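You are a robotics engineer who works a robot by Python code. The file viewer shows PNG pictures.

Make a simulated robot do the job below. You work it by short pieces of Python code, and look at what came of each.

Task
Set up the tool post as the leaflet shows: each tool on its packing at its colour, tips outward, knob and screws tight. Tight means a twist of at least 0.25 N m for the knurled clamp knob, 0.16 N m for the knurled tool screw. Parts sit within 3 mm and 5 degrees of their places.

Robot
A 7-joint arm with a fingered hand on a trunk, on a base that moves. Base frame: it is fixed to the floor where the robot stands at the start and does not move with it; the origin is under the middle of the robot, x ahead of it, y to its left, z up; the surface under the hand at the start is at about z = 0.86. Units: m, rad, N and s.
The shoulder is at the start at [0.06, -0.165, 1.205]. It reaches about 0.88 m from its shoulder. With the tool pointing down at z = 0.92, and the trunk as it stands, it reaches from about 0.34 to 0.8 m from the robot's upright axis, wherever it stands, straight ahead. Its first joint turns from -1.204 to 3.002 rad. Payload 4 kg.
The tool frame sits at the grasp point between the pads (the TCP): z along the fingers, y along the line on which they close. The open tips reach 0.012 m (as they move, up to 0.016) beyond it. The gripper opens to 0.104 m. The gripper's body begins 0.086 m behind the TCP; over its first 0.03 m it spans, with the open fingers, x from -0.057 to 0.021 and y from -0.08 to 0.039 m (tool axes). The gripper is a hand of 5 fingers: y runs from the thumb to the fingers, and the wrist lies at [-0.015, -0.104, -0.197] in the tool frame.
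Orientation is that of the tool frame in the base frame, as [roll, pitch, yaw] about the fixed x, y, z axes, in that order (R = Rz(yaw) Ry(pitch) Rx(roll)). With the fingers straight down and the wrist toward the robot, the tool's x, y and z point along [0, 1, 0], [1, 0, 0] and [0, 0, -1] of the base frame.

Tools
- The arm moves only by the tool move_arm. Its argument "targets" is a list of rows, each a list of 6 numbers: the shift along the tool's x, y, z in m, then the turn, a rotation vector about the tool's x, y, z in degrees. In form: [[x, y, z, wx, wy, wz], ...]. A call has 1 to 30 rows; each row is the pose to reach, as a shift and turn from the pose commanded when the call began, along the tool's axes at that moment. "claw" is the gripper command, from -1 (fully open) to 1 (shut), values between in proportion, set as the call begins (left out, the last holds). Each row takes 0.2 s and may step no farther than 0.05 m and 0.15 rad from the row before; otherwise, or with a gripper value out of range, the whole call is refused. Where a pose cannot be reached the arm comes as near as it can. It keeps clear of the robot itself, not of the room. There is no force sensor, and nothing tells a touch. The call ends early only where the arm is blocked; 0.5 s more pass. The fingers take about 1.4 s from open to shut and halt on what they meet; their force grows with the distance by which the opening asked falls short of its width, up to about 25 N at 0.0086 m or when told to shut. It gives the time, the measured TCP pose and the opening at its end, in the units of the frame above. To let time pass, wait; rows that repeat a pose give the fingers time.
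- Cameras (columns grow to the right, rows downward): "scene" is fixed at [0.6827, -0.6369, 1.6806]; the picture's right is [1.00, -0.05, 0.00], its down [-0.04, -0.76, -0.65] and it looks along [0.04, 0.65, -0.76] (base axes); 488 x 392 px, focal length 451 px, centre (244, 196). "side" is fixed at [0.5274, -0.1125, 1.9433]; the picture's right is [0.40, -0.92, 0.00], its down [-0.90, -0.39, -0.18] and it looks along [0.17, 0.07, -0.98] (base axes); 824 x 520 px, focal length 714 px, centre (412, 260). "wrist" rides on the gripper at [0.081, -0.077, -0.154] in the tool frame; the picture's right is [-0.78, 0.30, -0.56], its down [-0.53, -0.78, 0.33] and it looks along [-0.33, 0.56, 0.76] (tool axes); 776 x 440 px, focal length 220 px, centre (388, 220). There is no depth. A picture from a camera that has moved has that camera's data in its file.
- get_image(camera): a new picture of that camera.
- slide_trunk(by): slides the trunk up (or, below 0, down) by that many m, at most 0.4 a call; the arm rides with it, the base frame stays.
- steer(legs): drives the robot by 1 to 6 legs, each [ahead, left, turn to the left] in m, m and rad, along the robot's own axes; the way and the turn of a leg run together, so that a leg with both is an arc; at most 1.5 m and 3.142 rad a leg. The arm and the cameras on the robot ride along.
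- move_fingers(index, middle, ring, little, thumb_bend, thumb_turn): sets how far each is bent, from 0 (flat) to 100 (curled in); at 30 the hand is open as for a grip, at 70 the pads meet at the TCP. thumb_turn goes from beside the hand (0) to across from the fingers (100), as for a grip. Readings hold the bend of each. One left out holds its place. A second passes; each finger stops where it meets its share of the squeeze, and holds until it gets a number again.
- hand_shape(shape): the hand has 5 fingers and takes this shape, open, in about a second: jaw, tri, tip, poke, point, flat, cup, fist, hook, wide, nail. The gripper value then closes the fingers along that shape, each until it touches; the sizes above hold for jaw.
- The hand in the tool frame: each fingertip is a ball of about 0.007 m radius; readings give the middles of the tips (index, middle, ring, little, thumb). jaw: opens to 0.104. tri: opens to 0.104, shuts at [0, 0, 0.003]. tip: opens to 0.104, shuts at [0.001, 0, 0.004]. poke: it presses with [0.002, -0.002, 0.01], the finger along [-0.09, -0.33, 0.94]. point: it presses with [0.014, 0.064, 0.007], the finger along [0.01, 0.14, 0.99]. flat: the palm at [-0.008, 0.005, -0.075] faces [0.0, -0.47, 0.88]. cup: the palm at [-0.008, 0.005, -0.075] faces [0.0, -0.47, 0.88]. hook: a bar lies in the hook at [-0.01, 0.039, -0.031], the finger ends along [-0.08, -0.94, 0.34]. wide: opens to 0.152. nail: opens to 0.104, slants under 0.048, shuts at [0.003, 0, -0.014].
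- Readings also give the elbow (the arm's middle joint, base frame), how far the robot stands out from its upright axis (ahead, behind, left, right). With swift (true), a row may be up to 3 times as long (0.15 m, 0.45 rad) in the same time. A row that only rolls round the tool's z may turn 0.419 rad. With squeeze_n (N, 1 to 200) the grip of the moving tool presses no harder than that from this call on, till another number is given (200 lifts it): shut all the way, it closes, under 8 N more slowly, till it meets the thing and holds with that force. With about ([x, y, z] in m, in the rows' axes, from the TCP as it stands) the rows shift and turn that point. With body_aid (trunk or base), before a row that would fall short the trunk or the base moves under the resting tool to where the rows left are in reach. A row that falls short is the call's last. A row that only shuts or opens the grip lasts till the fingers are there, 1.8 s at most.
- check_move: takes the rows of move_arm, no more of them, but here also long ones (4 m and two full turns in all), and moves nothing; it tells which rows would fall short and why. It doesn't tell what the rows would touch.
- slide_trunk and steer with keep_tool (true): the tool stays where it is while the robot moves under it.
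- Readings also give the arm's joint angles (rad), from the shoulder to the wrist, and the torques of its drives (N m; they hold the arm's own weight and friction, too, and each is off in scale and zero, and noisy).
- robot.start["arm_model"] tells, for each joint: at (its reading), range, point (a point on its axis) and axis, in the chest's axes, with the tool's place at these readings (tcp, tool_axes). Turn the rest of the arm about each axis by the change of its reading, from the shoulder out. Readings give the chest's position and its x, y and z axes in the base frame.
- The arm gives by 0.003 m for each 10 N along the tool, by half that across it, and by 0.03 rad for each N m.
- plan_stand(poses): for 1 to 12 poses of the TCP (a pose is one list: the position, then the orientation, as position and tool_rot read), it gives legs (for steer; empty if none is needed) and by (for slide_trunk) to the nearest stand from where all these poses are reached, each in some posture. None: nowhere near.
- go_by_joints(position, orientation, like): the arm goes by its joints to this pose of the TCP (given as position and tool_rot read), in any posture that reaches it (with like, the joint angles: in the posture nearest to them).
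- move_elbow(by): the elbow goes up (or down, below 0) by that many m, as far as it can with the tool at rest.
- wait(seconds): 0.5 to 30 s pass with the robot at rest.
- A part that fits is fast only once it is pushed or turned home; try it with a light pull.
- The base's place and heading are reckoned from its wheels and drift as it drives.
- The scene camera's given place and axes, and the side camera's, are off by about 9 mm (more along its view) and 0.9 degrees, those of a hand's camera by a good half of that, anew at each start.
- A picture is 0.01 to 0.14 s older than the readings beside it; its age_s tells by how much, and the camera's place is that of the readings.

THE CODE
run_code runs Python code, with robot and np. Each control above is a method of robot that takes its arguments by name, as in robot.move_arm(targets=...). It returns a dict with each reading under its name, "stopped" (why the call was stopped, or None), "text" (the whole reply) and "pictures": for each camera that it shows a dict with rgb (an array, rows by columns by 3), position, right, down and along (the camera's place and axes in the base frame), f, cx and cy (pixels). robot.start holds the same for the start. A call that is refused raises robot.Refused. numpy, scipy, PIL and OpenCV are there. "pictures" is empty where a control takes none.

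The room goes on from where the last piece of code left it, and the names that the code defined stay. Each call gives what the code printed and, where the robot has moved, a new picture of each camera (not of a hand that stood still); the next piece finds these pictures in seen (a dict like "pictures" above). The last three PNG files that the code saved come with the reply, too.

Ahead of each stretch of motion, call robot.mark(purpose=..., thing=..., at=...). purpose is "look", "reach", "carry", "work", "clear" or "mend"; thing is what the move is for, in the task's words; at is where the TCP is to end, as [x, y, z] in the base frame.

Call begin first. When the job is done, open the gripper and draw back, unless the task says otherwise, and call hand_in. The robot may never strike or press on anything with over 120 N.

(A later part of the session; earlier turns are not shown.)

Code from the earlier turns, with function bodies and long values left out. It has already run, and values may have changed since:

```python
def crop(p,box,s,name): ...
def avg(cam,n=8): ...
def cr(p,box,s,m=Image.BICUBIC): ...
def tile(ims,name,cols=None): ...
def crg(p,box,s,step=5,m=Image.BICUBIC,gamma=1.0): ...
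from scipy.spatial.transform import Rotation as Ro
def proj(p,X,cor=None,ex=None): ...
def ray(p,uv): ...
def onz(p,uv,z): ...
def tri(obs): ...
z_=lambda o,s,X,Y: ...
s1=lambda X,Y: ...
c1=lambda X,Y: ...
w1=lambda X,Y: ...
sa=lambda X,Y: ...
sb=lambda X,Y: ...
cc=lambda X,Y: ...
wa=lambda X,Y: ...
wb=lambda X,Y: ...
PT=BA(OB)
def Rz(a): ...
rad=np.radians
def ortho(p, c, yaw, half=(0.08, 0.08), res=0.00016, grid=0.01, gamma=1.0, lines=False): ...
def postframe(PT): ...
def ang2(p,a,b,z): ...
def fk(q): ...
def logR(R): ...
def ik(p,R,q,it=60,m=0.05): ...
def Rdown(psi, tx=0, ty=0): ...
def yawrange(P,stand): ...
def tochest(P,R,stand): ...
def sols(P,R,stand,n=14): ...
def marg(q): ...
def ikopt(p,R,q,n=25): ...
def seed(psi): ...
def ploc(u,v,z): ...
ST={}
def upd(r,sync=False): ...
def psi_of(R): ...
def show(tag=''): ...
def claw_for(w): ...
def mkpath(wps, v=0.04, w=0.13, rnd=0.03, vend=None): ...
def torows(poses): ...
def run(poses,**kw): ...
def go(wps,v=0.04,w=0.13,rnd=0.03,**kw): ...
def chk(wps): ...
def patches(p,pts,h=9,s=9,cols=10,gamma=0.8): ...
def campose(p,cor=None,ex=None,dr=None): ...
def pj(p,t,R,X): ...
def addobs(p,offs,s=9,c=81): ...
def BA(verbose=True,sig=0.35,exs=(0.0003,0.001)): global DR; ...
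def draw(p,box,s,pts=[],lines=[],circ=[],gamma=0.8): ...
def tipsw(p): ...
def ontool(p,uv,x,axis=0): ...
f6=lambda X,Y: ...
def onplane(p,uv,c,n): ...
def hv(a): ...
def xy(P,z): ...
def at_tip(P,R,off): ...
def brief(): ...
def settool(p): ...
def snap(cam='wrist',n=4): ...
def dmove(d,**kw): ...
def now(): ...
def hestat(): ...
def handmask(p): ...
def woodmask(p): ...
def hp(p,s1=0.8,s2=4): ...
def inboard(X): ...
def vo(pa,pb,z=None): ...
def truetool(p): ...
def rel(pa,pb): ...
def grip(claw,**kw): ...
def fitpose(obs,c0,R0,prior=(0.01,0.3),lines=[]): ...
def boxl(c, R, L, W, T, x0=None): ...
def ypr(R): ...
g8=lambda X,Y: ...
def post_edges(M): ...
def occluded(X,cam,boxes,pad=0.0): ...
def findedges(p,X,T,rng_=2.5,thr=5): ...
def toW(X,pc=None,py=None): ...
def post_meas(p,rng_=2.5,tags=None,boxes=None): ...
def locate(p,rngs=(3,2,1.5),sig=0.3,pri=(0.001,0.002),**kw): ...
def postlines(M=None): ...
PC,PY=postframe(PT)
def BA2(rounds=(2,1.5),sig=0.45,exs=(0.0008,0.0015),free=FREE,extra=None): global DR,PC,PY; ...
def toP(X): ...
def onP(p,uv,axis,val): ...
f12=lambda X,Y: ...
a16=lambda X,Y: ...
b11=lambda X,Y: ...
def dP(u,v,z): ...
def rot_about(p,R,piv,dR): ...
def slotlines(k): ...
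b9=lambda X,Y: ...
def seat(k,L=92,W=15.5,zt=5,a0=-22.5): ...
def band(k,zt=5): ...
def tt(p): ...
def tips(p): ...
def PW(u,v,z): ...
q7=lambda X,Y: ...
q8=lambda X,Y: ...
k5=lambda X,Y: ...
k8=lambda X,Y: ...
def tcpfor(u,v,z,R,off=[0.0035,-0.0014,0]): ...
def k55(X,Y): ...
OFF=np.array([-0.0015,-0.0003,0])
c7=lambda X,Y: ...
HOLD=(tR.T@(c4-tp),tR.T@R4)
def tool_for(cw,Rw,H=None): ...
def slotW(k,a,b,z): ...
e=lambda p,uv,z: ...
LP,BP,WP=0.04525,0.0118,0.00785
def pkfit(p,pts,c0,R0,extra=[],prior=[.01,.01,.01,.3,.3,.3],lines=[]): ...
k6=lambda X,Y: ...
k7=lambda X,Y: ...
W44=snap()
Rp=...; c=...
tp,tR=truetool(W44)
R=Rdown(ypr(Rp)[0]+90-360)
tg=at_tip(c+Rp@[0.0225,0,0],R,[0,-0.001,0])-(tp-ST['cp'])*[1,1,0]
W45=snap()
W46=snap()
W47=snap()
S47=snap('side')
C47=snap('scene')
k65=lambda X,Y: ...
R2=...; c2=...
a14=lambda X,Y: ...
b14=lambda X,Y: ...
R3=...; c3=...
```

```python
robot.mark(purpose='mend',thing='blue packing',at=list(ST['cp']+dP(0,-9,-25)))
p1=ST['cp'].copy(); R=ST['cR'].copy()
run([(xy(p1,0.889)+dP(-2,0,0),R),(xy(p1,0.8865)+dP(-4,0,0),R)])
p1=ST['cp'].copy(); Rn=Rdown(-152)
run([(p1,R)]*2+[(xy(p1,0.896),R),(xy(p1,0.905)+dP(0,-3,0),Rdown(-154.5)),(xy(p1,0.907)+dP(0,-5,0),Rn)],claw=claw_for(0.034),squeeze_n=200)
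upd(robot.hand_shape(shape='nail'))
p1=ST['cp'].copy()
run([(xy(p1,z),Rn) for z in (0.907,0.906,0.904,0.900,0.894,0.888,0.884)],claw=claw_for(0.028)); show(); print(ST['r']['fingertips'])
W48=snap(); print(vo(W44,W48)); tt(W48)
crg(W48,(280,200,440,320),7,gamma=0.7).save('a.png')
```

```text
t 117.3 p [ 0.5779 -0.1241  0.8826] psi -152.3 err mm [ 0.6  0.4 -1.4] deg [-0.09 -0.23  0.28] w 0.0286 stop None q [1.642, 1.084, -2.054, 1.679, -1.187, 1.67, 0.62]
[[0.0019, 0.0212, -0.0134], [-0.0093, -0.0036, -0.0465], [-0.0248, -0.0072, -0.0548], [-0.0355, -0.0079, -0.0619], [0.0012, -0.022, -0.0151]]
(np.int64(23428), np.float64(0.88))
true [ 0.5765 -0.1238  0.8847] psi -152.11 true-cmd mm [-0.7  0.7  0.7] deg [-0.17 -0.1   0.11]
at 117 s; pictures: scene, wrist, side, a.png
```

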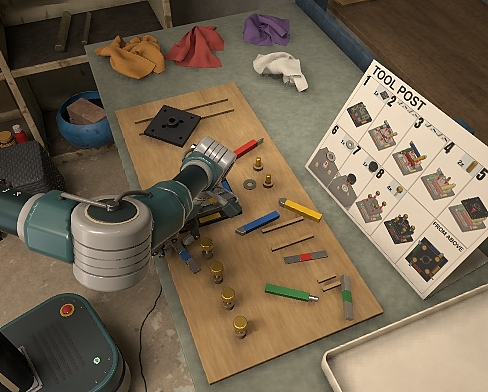

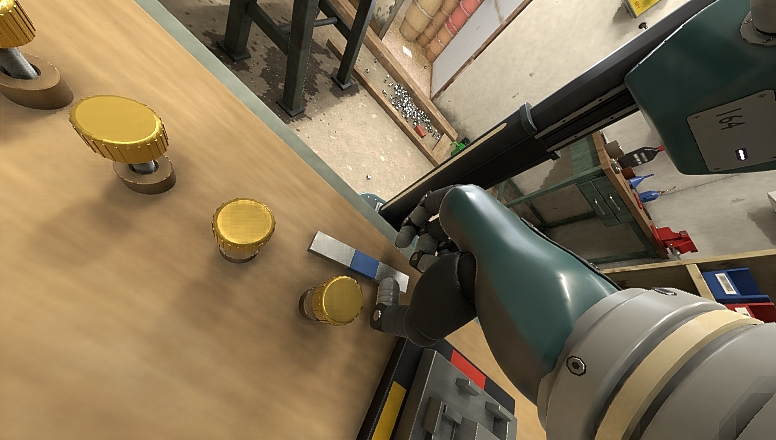

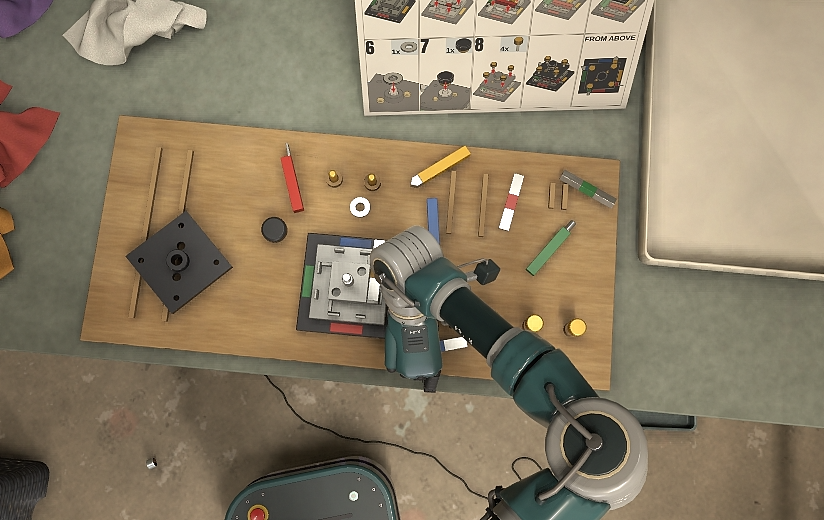

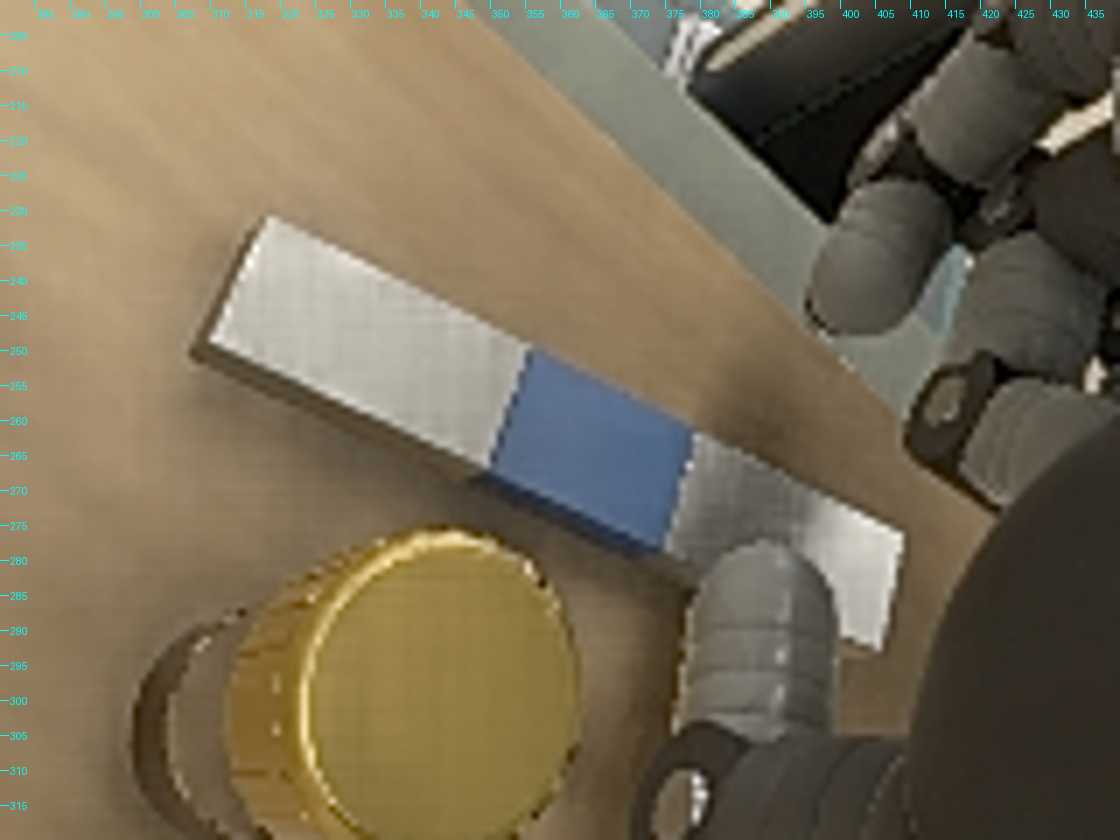

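```python
c,Rp=pkfit(W48,{'bL':k7(271,214),'bR':k7(208,338),'1L':k7(533,345),'1R':k7(490,465),'2L':k7(697,429),'2R':k7(665,546),'tL':k7(904,535),'tR':k7(881,650)},PW(-79,-135,-17),Rz(rad(119)),prior=[.01,.01,.002,.003,.003,.1])
tp,tR=truetool(W48); R=Rdown(ypr(Rp)[0]+90-360)
tg=at_tip(c+Rp@[0.0155,0,0],R,[0.0028,-0.0008,0])-(tp-ST['cp'])*[1,1,0]; print((tg-ST['cp'])*1000, R.T@(PT['sc1']-xy(tg,0.865))*1000)
robot.mark(purpose='reach',thing='blue packing',at=list(xy(tg,0.864)))
run([(xy(tg,0.881),R),(xy(tg,0.872),R),(xy(tg,0.8665),R),(xy(tg,0.8635),R)]); show(); brief()
run([(ST['cp'],R)]*6,claw=1.0,squeeze_n=18); show(); brief()
robot.mark(purpose='carry',thing='blue packing',at=list(slotW(0,36.4,40,5)))
run([(xy(tg,z),R) for z in (0.870,0.878)]); show(); brief()
W49=snap(); print(vo(W48,W49)); tt(W49); S49=snap('side'); C49=snap('scene')
tile([crg(W49,(305,210,435,310),7,gamma=0.7),crg(C49,(160,230,210,285),13,gamma=0.6)],'a.png')
```

```text
res [ 0.1 -0.4  0.3  0.1  0.1 -0.2 -0.1  0.5  0.  -0.3 -0.4  0.5  0.  -0.5 -0.1  0.1] sd mm [0.3 0.1 0.6] deg [0.2 0.2 0.2]
  centre [ -79.5 -135.5  -16.6] ypr [122.23  -0.04  -0.02] butt [ -67.5 -179.2  -16.6] tail [-91.5 -91.9 -16.6] | tool: centre [19.1 -7.1  3.1] axis [-0.997  0.076  0.001]
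[ 4.7803  1.5105 -2.4669] [ 42.3655 -40.2031 -57.8197]
 t 118.6 p [ 0.5824 -0.1229  0.864 ] psi -148.0 err mm [0.4 0.1 0.5] deg [ 0.32 -0.17  0.27] w 0.0291 stop None q [1.602, 1.049, -2.059, 1.649, -1.234, 1.648, 0.555]
   tips [0.0024, 0.0205, -0.0133] [0.0016, -0.0218, -0.0153] bend [71.0, 93.0, 95.0, 96.0, 50.0, 100.0] tq [10.5, 0.74, 6.25, -0.37, 0.54, 0.2, 0.01]
 t 120.4 p [ 0.5828 -0.123   0.8641] psi -148.0 err mm [ 0.8 -0.   0.6] deg [ 0.21 -0.17  0.27] w 0.012 stop None q [1.602, 1.047, -2.059, 1.648, -1.234, 1.649, 0.555]
   tips [0.0025, 0.012, -0.0139] [0.0026, -0.0152, -0.015] bend [74.0, 97.0, 99.0, 100.0, 50.0, 100.0] tq [10.52, 0.71, 6.46, 0.1, 0.56, 0.15, 0.06]
 t 121.3 p [ 0.5817 -0.1224  0.877 ] psi -148.2 err mm [-0.3  0.6 -1. ] deg [ 0.32 -0.17  0.39] w 0.0101 stop None q [1.627, 1.063, -2.047, 1.67, -1.227, 1.677, 0.569]
   tips [0.0026, 0.0118, -0.0131] [0.0026, -0.0152, -0.015] bend [74.0, 100.0, 100.0, 100.0, 50.0, 100.0] tq [11.6, 0.41, 7.25, -0.04, 0.78, 0.64, 0.1]
(np.int64(24638), np.float64(0.87))
true [ 0.5808 -0.1227  0.8788] psi -147.98 true-cmd mm [-1.2  0.3  0.8] deg [0.28 0.01 0.21]
at 121 s; pictures: scene, wrist, side, a.png
```

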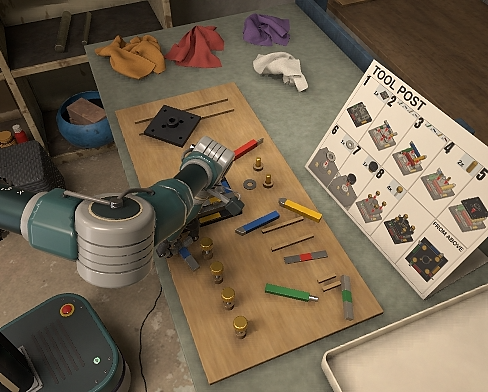

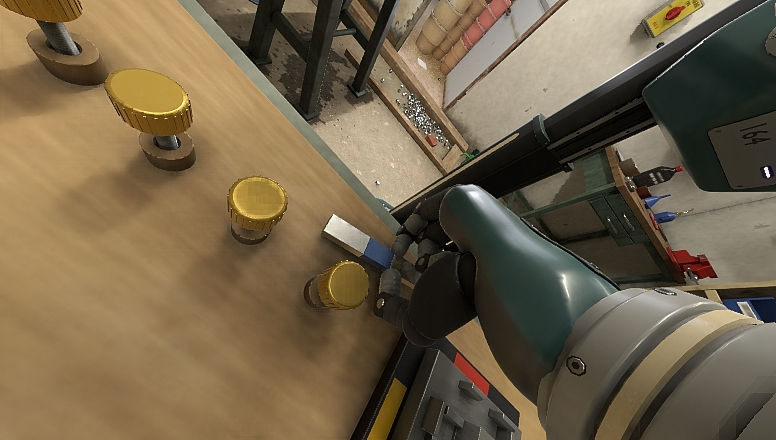

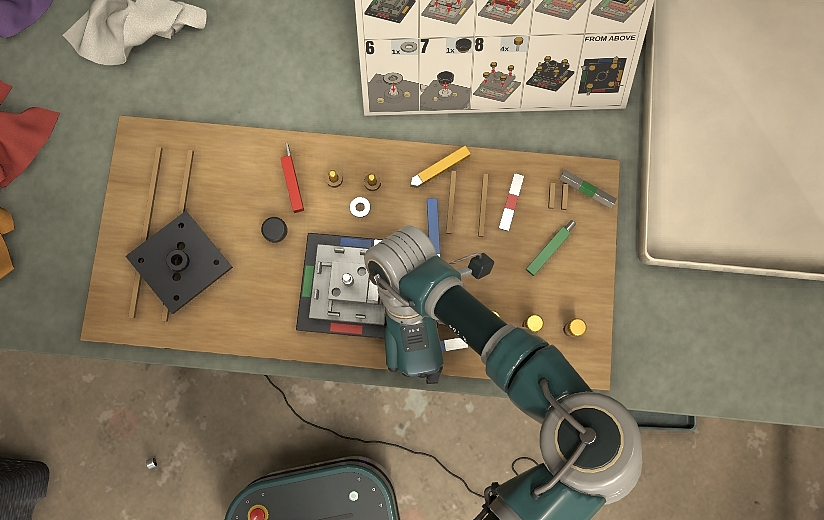

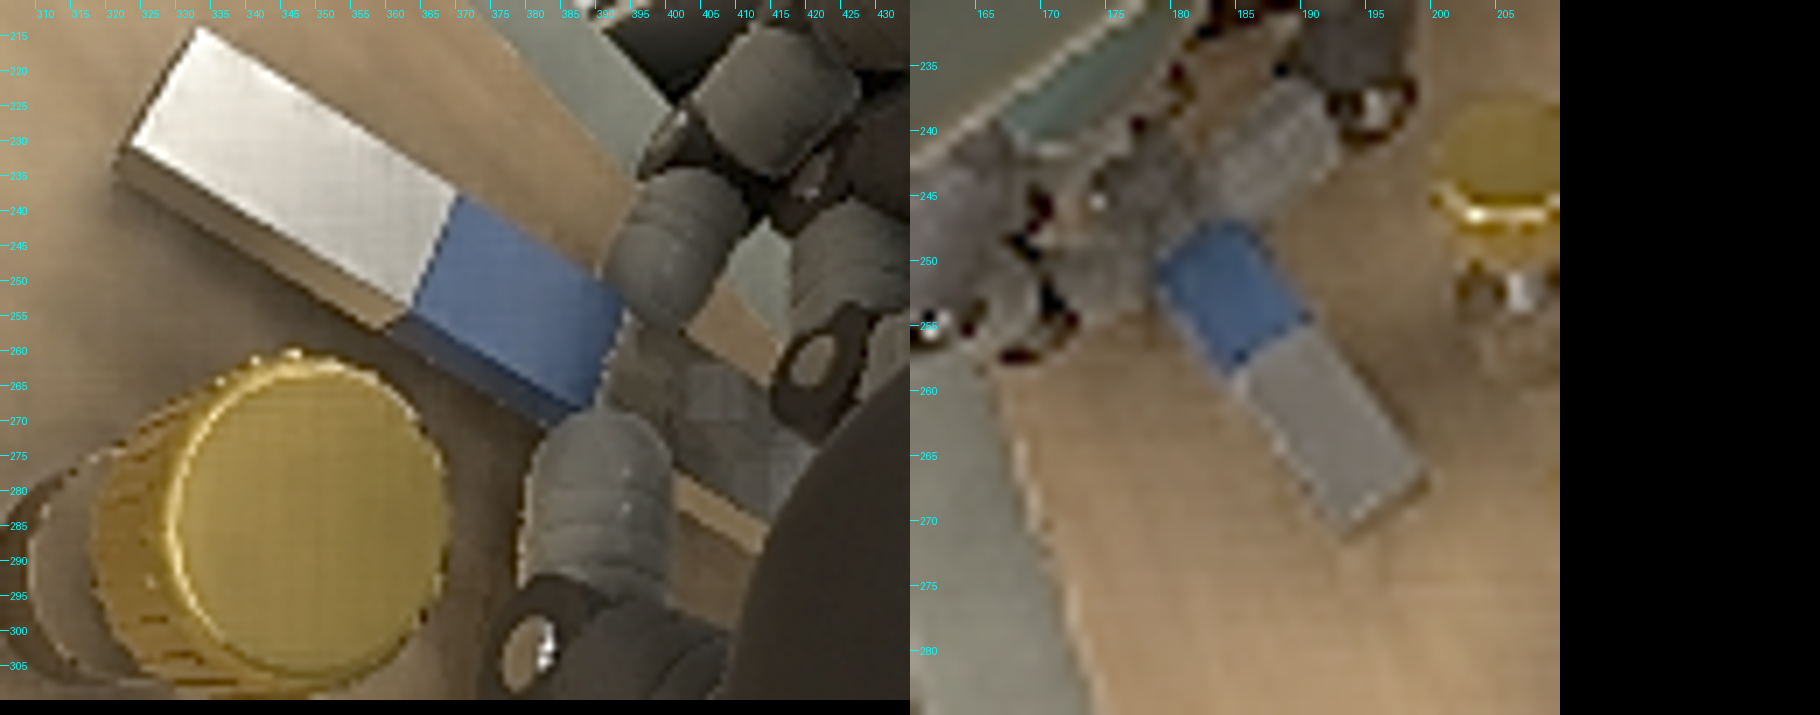

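```python
import inspect
print(ST['cp'],psi_of(ST['cR']))
print(ST['r']['text'])
```

```text
[ 0.582 -0.123  0.878] -147.76999999999998
t: 121.3
position: [0.5817, -0.1224, 0.877]
tool_rot: [-3.136, 0.003, -1.015]
width: 0.0101
shape: nail
bend: [74.0, 100.0, 100.0, 100.0, 50.0, 100.0]
fingertips: [[0.0026, 0.0118, -0.0131], [-0.0087, -0.0033, -0.0579], [-0.0259, -0.0052, -0.0648], [-0.0365, -0.0059, -0.0704], [0.0026, -0.0152, -0.015]]
joint angles: [1.627, 1.063, -2.047, 1.67, -1.227, 1.677, 0.569]
joint torques: [11.6, 0.41, 7.25, -0.04, 0.78, 0.64, 0.1]
elbow: [0.5299, -0.3168, 1.2123]
joints allow a turn about the tool's z of: [2.443, -3.491]
trunk travel left (down, up): [-0.703, 0.207]
robot x, y, heading: [0.0798, -0.0718, 0.584]
stands out: [0.557, 0.24, 0.24, 0.532]
chest position: [0.0835, -0.0718, 1.2111]
chest axes: [[0.835, 0.5503, -0.0023], [-0.5503, 0.835, 0.0035], [0.0038, -0.0017, 1.0]]
at 121 s; pictures: none, as the robot has not moved
```

```python
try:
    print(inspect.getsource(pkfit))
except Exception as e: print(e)
from PIL import Image
W=snap('wrist'); C=snap('scene'); S=snap('side')
print(W.keys())
Image.fromarray(np.clip(W['rgb'],0,255).astype(np.uint8)).resize((1552,880),Image.LANCZOS).save('w.png')
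Image.fromarray(np.clip(S['rgb'],0,255).astype(np.uint8)).resize((1648,1040),Image.LANCZOS).save('s.png')
Image.fromarray(np.clip(C['rgb'],0,255).astype(np.uint8)).resize((1464,1176),Image.LANCZOS).save('c.png')
print(LP,BP,WP,HOLD,OFF)
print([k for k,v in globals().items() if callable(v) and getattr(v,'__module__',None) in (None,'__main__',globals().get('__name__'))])
```

```text
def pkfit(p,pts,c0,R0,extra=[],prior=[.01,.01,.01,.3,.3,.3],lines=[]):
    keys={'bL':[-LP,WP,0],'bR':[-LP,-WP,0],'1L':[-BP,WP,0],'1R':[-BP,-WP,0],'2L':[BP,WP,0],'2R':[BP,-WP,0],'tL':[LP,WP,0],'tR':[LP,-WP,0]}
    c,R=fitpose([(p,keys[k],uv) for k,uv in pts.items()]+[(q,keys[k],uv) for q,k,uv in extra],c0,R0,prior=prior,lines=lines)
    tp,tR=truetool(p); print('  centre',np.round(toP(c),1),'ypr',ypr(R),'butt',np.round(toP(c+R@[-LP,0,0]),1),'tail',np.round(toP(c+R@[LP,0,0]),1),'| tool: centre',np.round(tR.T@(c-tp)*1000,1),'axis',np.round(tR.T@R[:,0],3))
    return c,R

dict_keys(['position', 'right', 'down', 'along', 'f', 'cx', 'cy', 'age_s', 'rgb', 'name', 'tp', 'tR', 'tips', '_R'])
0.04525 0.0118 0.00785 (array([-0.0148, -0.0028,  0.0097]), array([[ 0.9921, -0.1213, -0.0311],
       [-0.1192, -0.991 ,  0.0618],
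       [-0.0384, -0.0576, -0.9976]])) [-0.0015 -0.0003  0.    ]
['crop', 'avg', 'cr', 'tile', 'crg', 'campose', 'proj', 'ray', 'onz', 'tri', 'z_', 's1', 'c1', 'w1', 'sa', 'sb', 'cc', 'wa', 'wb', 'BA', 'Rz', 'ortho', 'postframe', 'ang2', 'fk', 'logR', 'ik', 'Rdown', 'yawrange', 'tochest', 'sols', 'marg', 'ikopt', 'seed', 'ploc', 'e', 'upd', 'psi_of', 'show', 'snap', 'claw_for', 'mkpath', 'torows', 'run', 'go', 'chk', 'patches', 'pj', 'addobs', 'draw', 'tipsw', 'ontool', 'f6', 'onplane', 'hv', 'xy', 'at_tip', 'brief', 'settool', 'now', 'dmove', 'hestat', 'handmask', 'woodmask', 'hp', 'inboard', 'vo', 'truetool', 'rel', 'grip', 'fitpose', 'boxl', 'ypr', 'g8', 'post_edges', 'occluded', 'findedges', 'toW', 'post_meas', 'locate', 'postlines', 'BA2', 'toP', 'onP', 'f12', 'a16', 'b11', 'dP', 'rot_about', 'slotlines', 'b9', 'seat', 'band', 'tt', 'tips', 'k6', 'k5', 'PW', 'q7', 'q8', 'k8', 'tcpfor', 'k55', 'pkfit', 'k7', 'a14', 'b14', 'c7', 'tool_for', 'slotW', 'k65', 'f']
at 121 s; pictures: w.png, s.png, c.png
```

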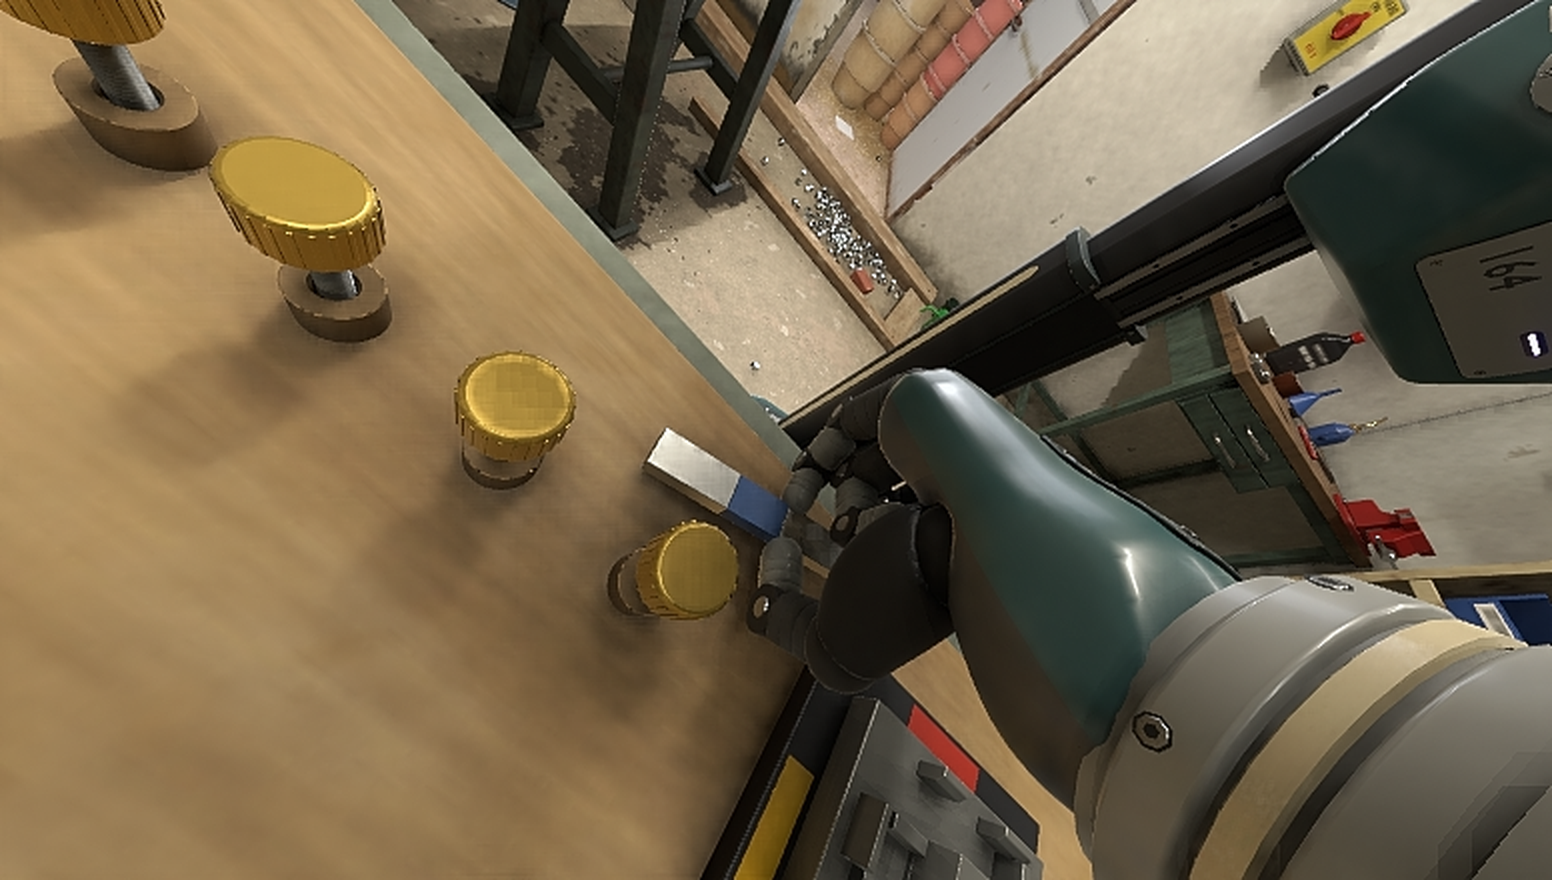

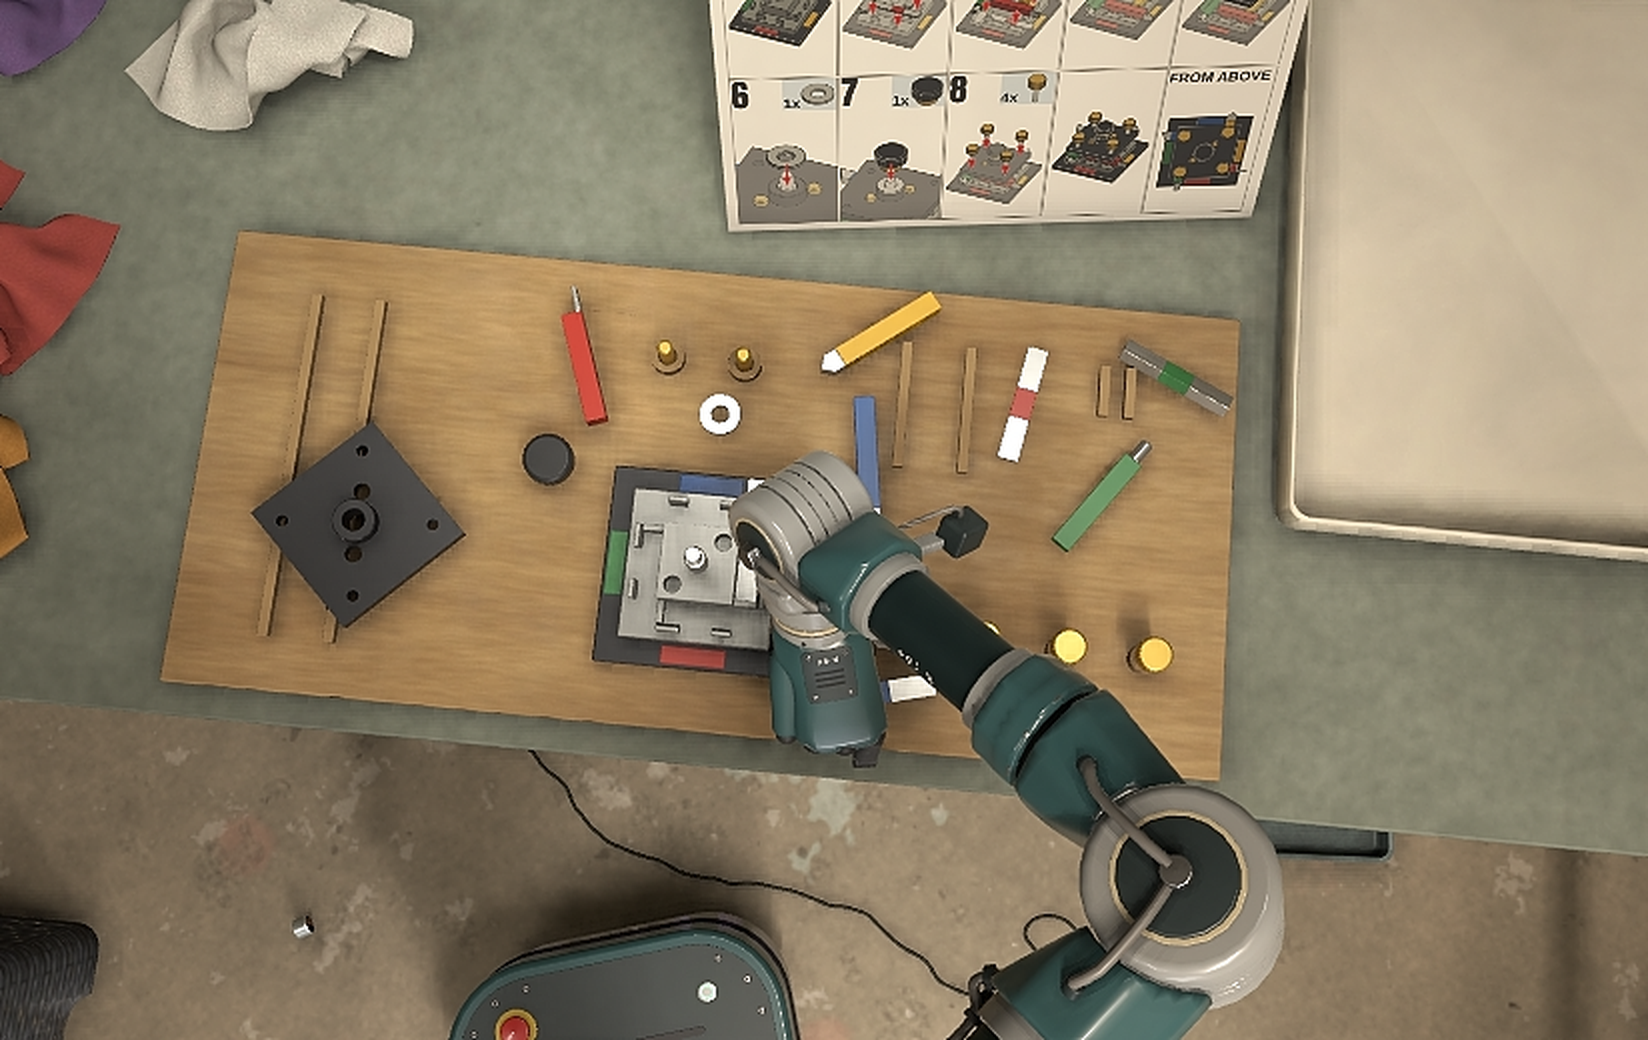

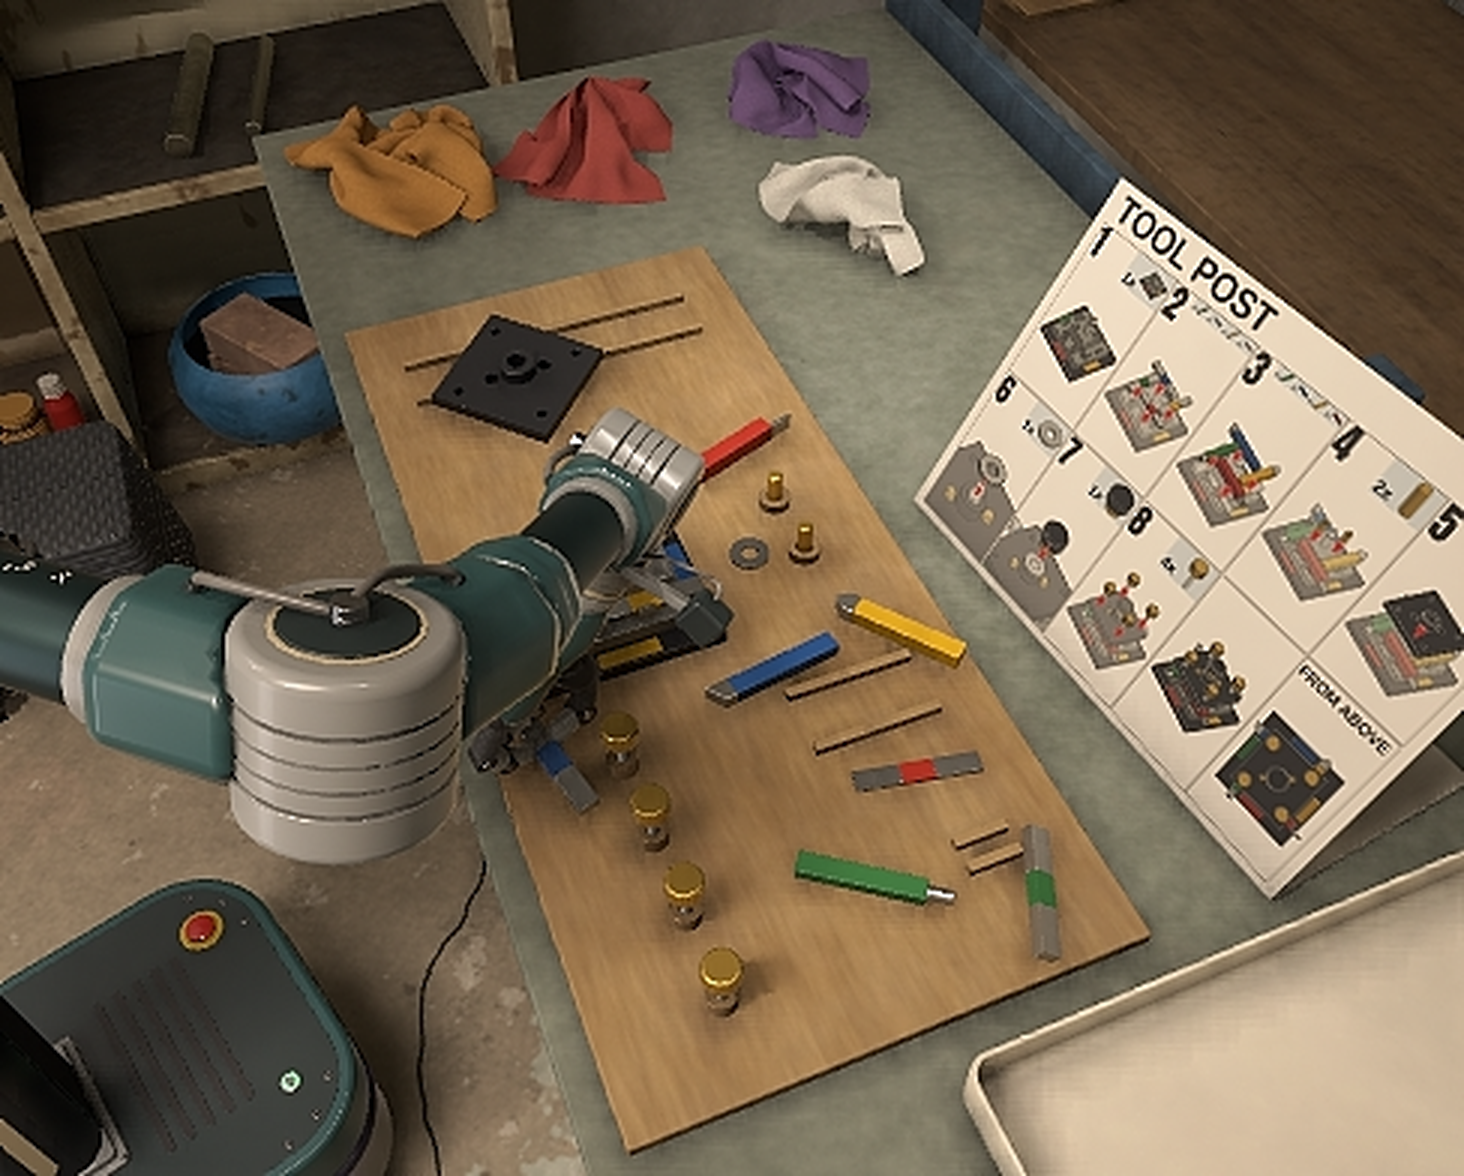

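```python
pk={'bL':(201,25),'bR':(131,143),'1L':(459,193),'1R':(409,307),'2L':(628,297)}
pk={k:(305+v[0]/7,210+v[1]/7) for k,v in pk.items()}
print(c,ypr(Rp))
tt(W49)
c2,Rp2=pkfit(W49,pk,c+[0,0,0.014],Rp)
tile([draw(W,(305,205,425,295),8,lines=boxl(c2,Rp2,2*LP,2*WP,0.008))],'a.png')
```

```text
[ 0.5918 -0.1373  0.8815] [122.23  -0.04  -0.02]
true [ 0.5808 -0.1227  0.8788] psi -147.98 true-cmd mm [-1.2  0.3  0.8] deg [0.28 0.01 0.21]
  res [-0.   0.2 -0.1 -0.2  0.2 -0.3  0.   0.3 -0.1 -0. ] sd mm [0.6 0.1 1. ] deg [2.  1.4 0.7]
  centre [ -80.  -135.9   -5.1] ypr [120.5   -3.35  -2.94] butt [ -69.3 -179.8   -7.7] tail [-90.6 -92.   -2.4] | tool: centre [ 18.4  -1.  -14.2] axis [-0.998 -0.027 -0.058]
at 121 s; pictures: a.png
```

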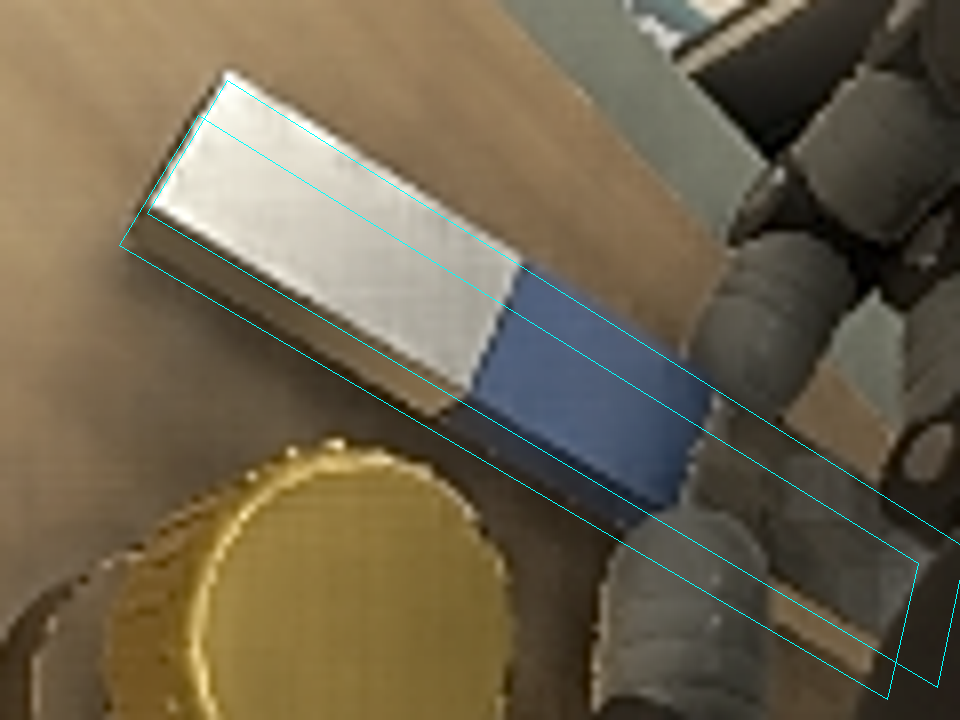

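```python
tp,tR=truetool(W49)
HOLD=(tR.T@(c2-tp), tR.T@Rp2)
# keep the roll modest: the fit is weak about the long axis
HOLD=(HOLD[0],HOLD[1]@Ro.from_rotvec([rad(2.0),0,0]).as_matrix())
def slotR(k,tilt=0): return Rz(PY+k*np.pi/2+np.pi/2)@Ro.from_rotvec([0,-rad(tilt),0]).as_matrix()
Rw=slotR(0,10)
print(Rw[:,0])
# butt's lower edge at b=-21.5, z=1
def pk_center(k,a,bb,zb,tilt,T):
    Rw=slotR(k,tilt); return slotW(k,a,bb,zb)+Rw@[LP,0,T],Rw
cw,Rw=pk_center(0,36.8,-20.5,1+16,10,0.008)
p,R=tool_for(cw,Rw); p=p-OFF
print(toP(p),psi_of(R),R[:,2])
robot.mark(purpose='carry',thing='blue packing',at=[float(x) for x in p])
p0=ST['cp'].copy()
ok=go([(p0+[0.002,0.004,0.075],ST['cR']),(PW(-20,-30,92),Rdown(-156)),(p+[0,0,0.045],R),(p,R)],v=0.035,rnd=0.025)
show(); brief()
W50=snap('wrist'); locate(W50,pri=(0.001,0.0015)); tt(W50)
tp,tR=truetool(W50)
tile([draw(W50,(280,190,460,330),7,lines=boxl(tp+tR@HOLD[0],tR@HOLD[1],2*LP,2*WP,0.008)[:1]+slotlines(0))],'a.png')
```

```text
[-0.2858  0.9424  0.1736]
[36.6679 42.4208 20.7882] -161.49181691195417 [-0.0446  0.1075 -0.9932]
 t 123.9 p [0.6506 0.067  0.9192] psi -161.7 err mm [-0.7  0.3  0.3] deg [-0.39 -0.04  0.24] w 0.01 stop None q [1.567, 0.571, -1.895, 0.988, -0.918, 1.772, 0.6]
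   tips [0.0026, 0.0118, -0.0131] [0.0023, -0.0158, -0.0147] bend [74.0, 100.0, 100.0, 100.0, 50.0, 100.0] tq [17.78, 1.57, 7.12, -0.5, 0.77, 0.4, 0.08]
  locate n 245 med 0.16 ex [-0.3  0.2  0.1  0.7  1.9  1.5]
true [0.6498 0.0649 0.9196] psi -161.68 true-cmd mm [-1.5 -1.8  0.7] deg [-0.43 -0.06  0.24]
at 124 s; pictures: scene, wrist, side, a.png
```

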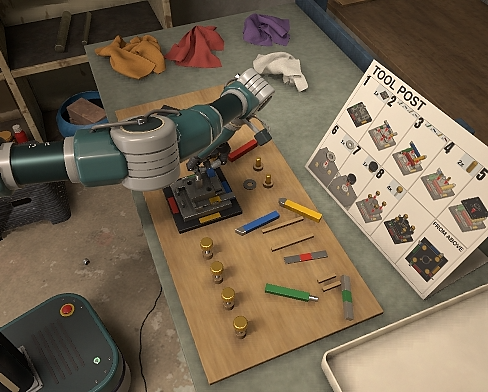

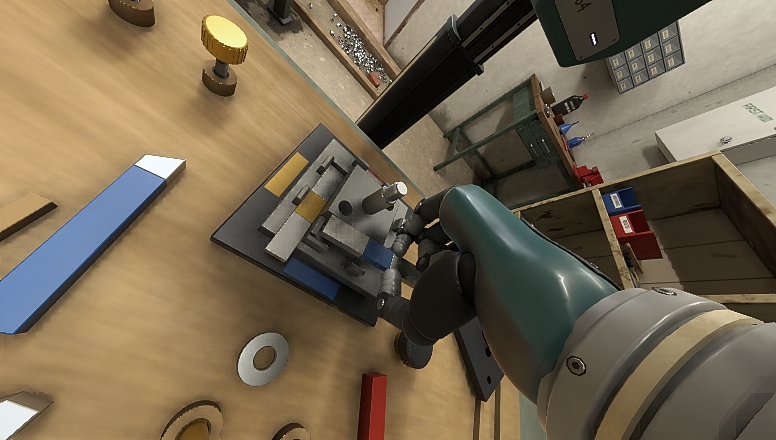

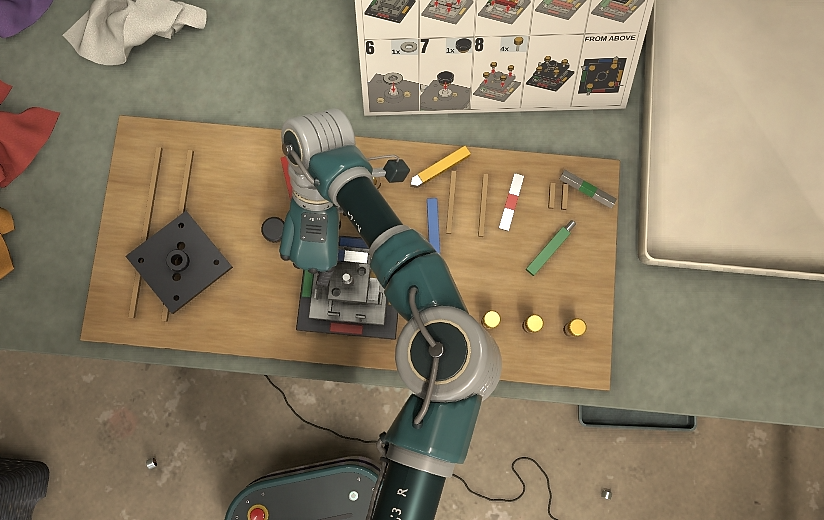

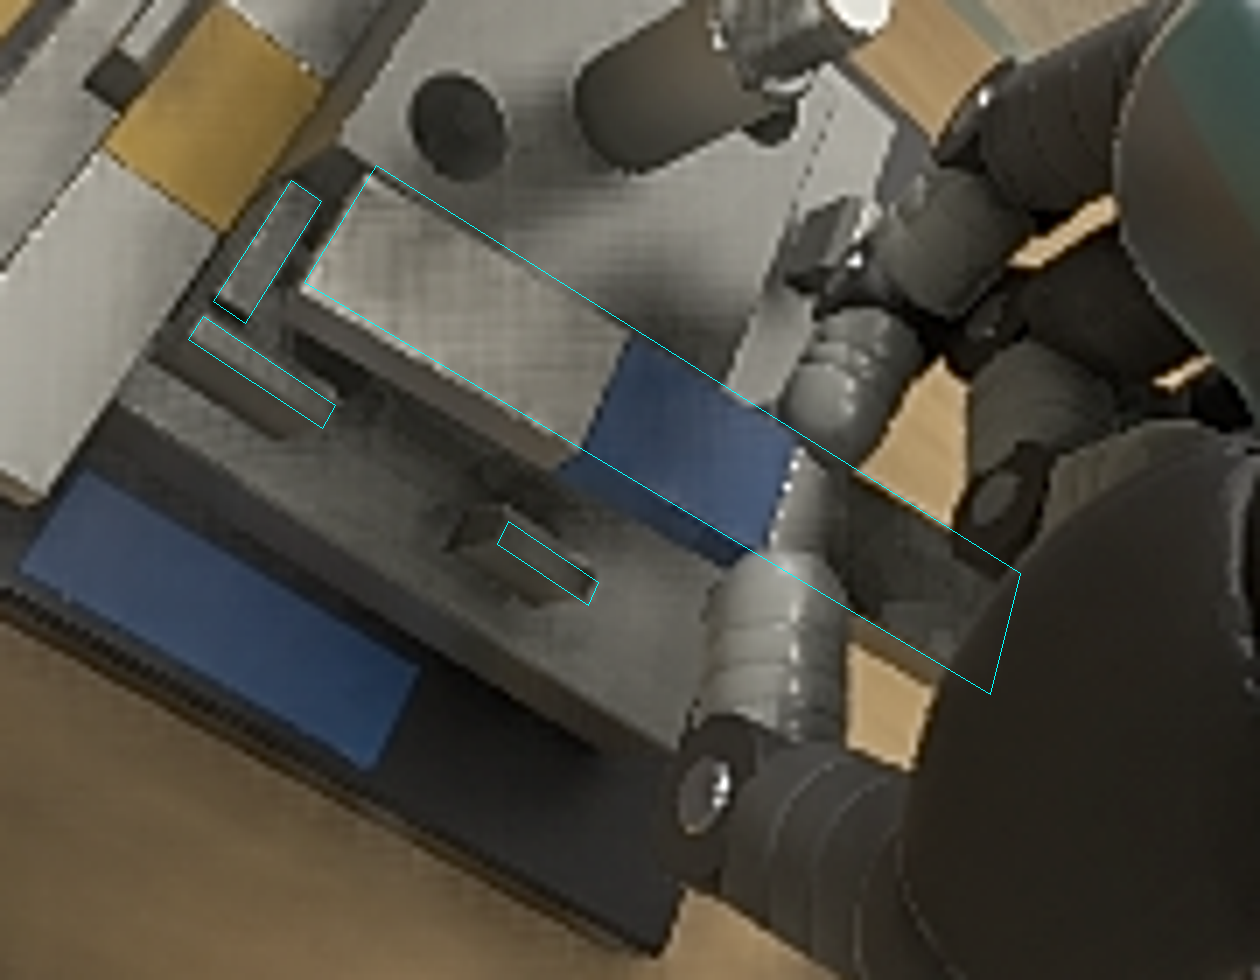

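```python
f7=lambda x,y:(280+x/7,190+y/7)
tp,tR=truetool(W50)
c3,R3=pkfit(W50,{'bL':f7(370,176),'bR':f7(301,288),'1L':f7(632,335),'1R':f7(579,451),'2L':f7(801,441),'2R':f7(762,548)},tp+tR@HOLD[0],tR@HOLD[1],prior=[.002,.002,.001,.05,.03,.05])
print('tips post',np.round(toP(tips(W50)),1))
print('bottom butt',toP(c3+R3@[-LP,0,-0.008]))
```

```text
res [-0.  -0.1 -0.   0.  -0.1 -0.2  0.3 -0.1 -0.1 -0.6 -0.   1. ] sd mm [0.4 0.2 0.6] deg [1.4 1.1 0.6]
  centre [36.1 21.5 32.5] ypr [106.71 -11.91  -2.42] butt [ 36.  -22.8  23.2] tail [36.3 65.8 41.9] | tool: centre [ 18.3  -0.7 -13.3] axis [-0.996 -0.024 -0.091]
tips post [[23.2 36.8 34.4]
 [37.6 43.6 81.1]
 [41.  57.5 90.1]
 [41.6 69.4 96.8]
 [50.8 37.6 35.5]]
bottom butt [ 36.3512 -21.125   15.3845]
at 124 s; pictures: none, as the robot has not moved
```

```python
p=ST['cp']+dP(0.4,0.8,-14.8)
robot.mark(purpose='carry',thing='blue packing',at=[float(x) for x in p])
R=ST['cR']
run([(ST['cp']+dP(0.4,1.4,-5),R),(ST['cp']+dP(0.4,1.4,-10),R),(ST['cp']+dP(0.4,1.2,-13.5),R),(p,R)])
show(); brief()
W51=snap('wrist'); locate(W51,pri=(0.001,0.0015)); tt(W51)
tp,tR=truetool(W51)
print('tips post',np.round(toP(tips(W51)),1))
tile([draw(W51,(280,190,460,330),7,lines=seat(0,90.5,15.7,8)+slotlines(0))],'a.png')
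```

```text
t 124.9 p [0.6514 0.0683 0.9051] psi -161.8 err mm [-0.   0.7  1. ] deg [-0.16 -0.04  0.3 ] w 0.0101 stop None q [1.539, 0.555, -1.897, 0.96, -0.927, 1.756, 0.581]
   tips [0.0026, 0.0118, -0.0131] [0.0031, -0.0151, -0.0148] bend [74.0, 100.0, 100.0, 100.0, 50.0, 100.0] tq [17.35, 1.72, 6.19, -0.81, 0.72, 0.19, 0.07]
  locate n 243 med 0.19 ex [ 0.2 -0.5  0.4  0.4  0.6  0.7]
true [0.6504 0.0666 0.9049] psi -161.64 true-cmd mm [-1.  -0.9  0.8] deg [-0.45 -0.03  0.21]
tips post [[24.3 38.2 19.6]
 [38.7 45.1 66.4]
 [40.4 60.1 74.8]
 [42.7 70.9 82. ]
 [51.3 38.2 20.8]]
at 125 s; pictures: scene, wrist, side, a.png
```

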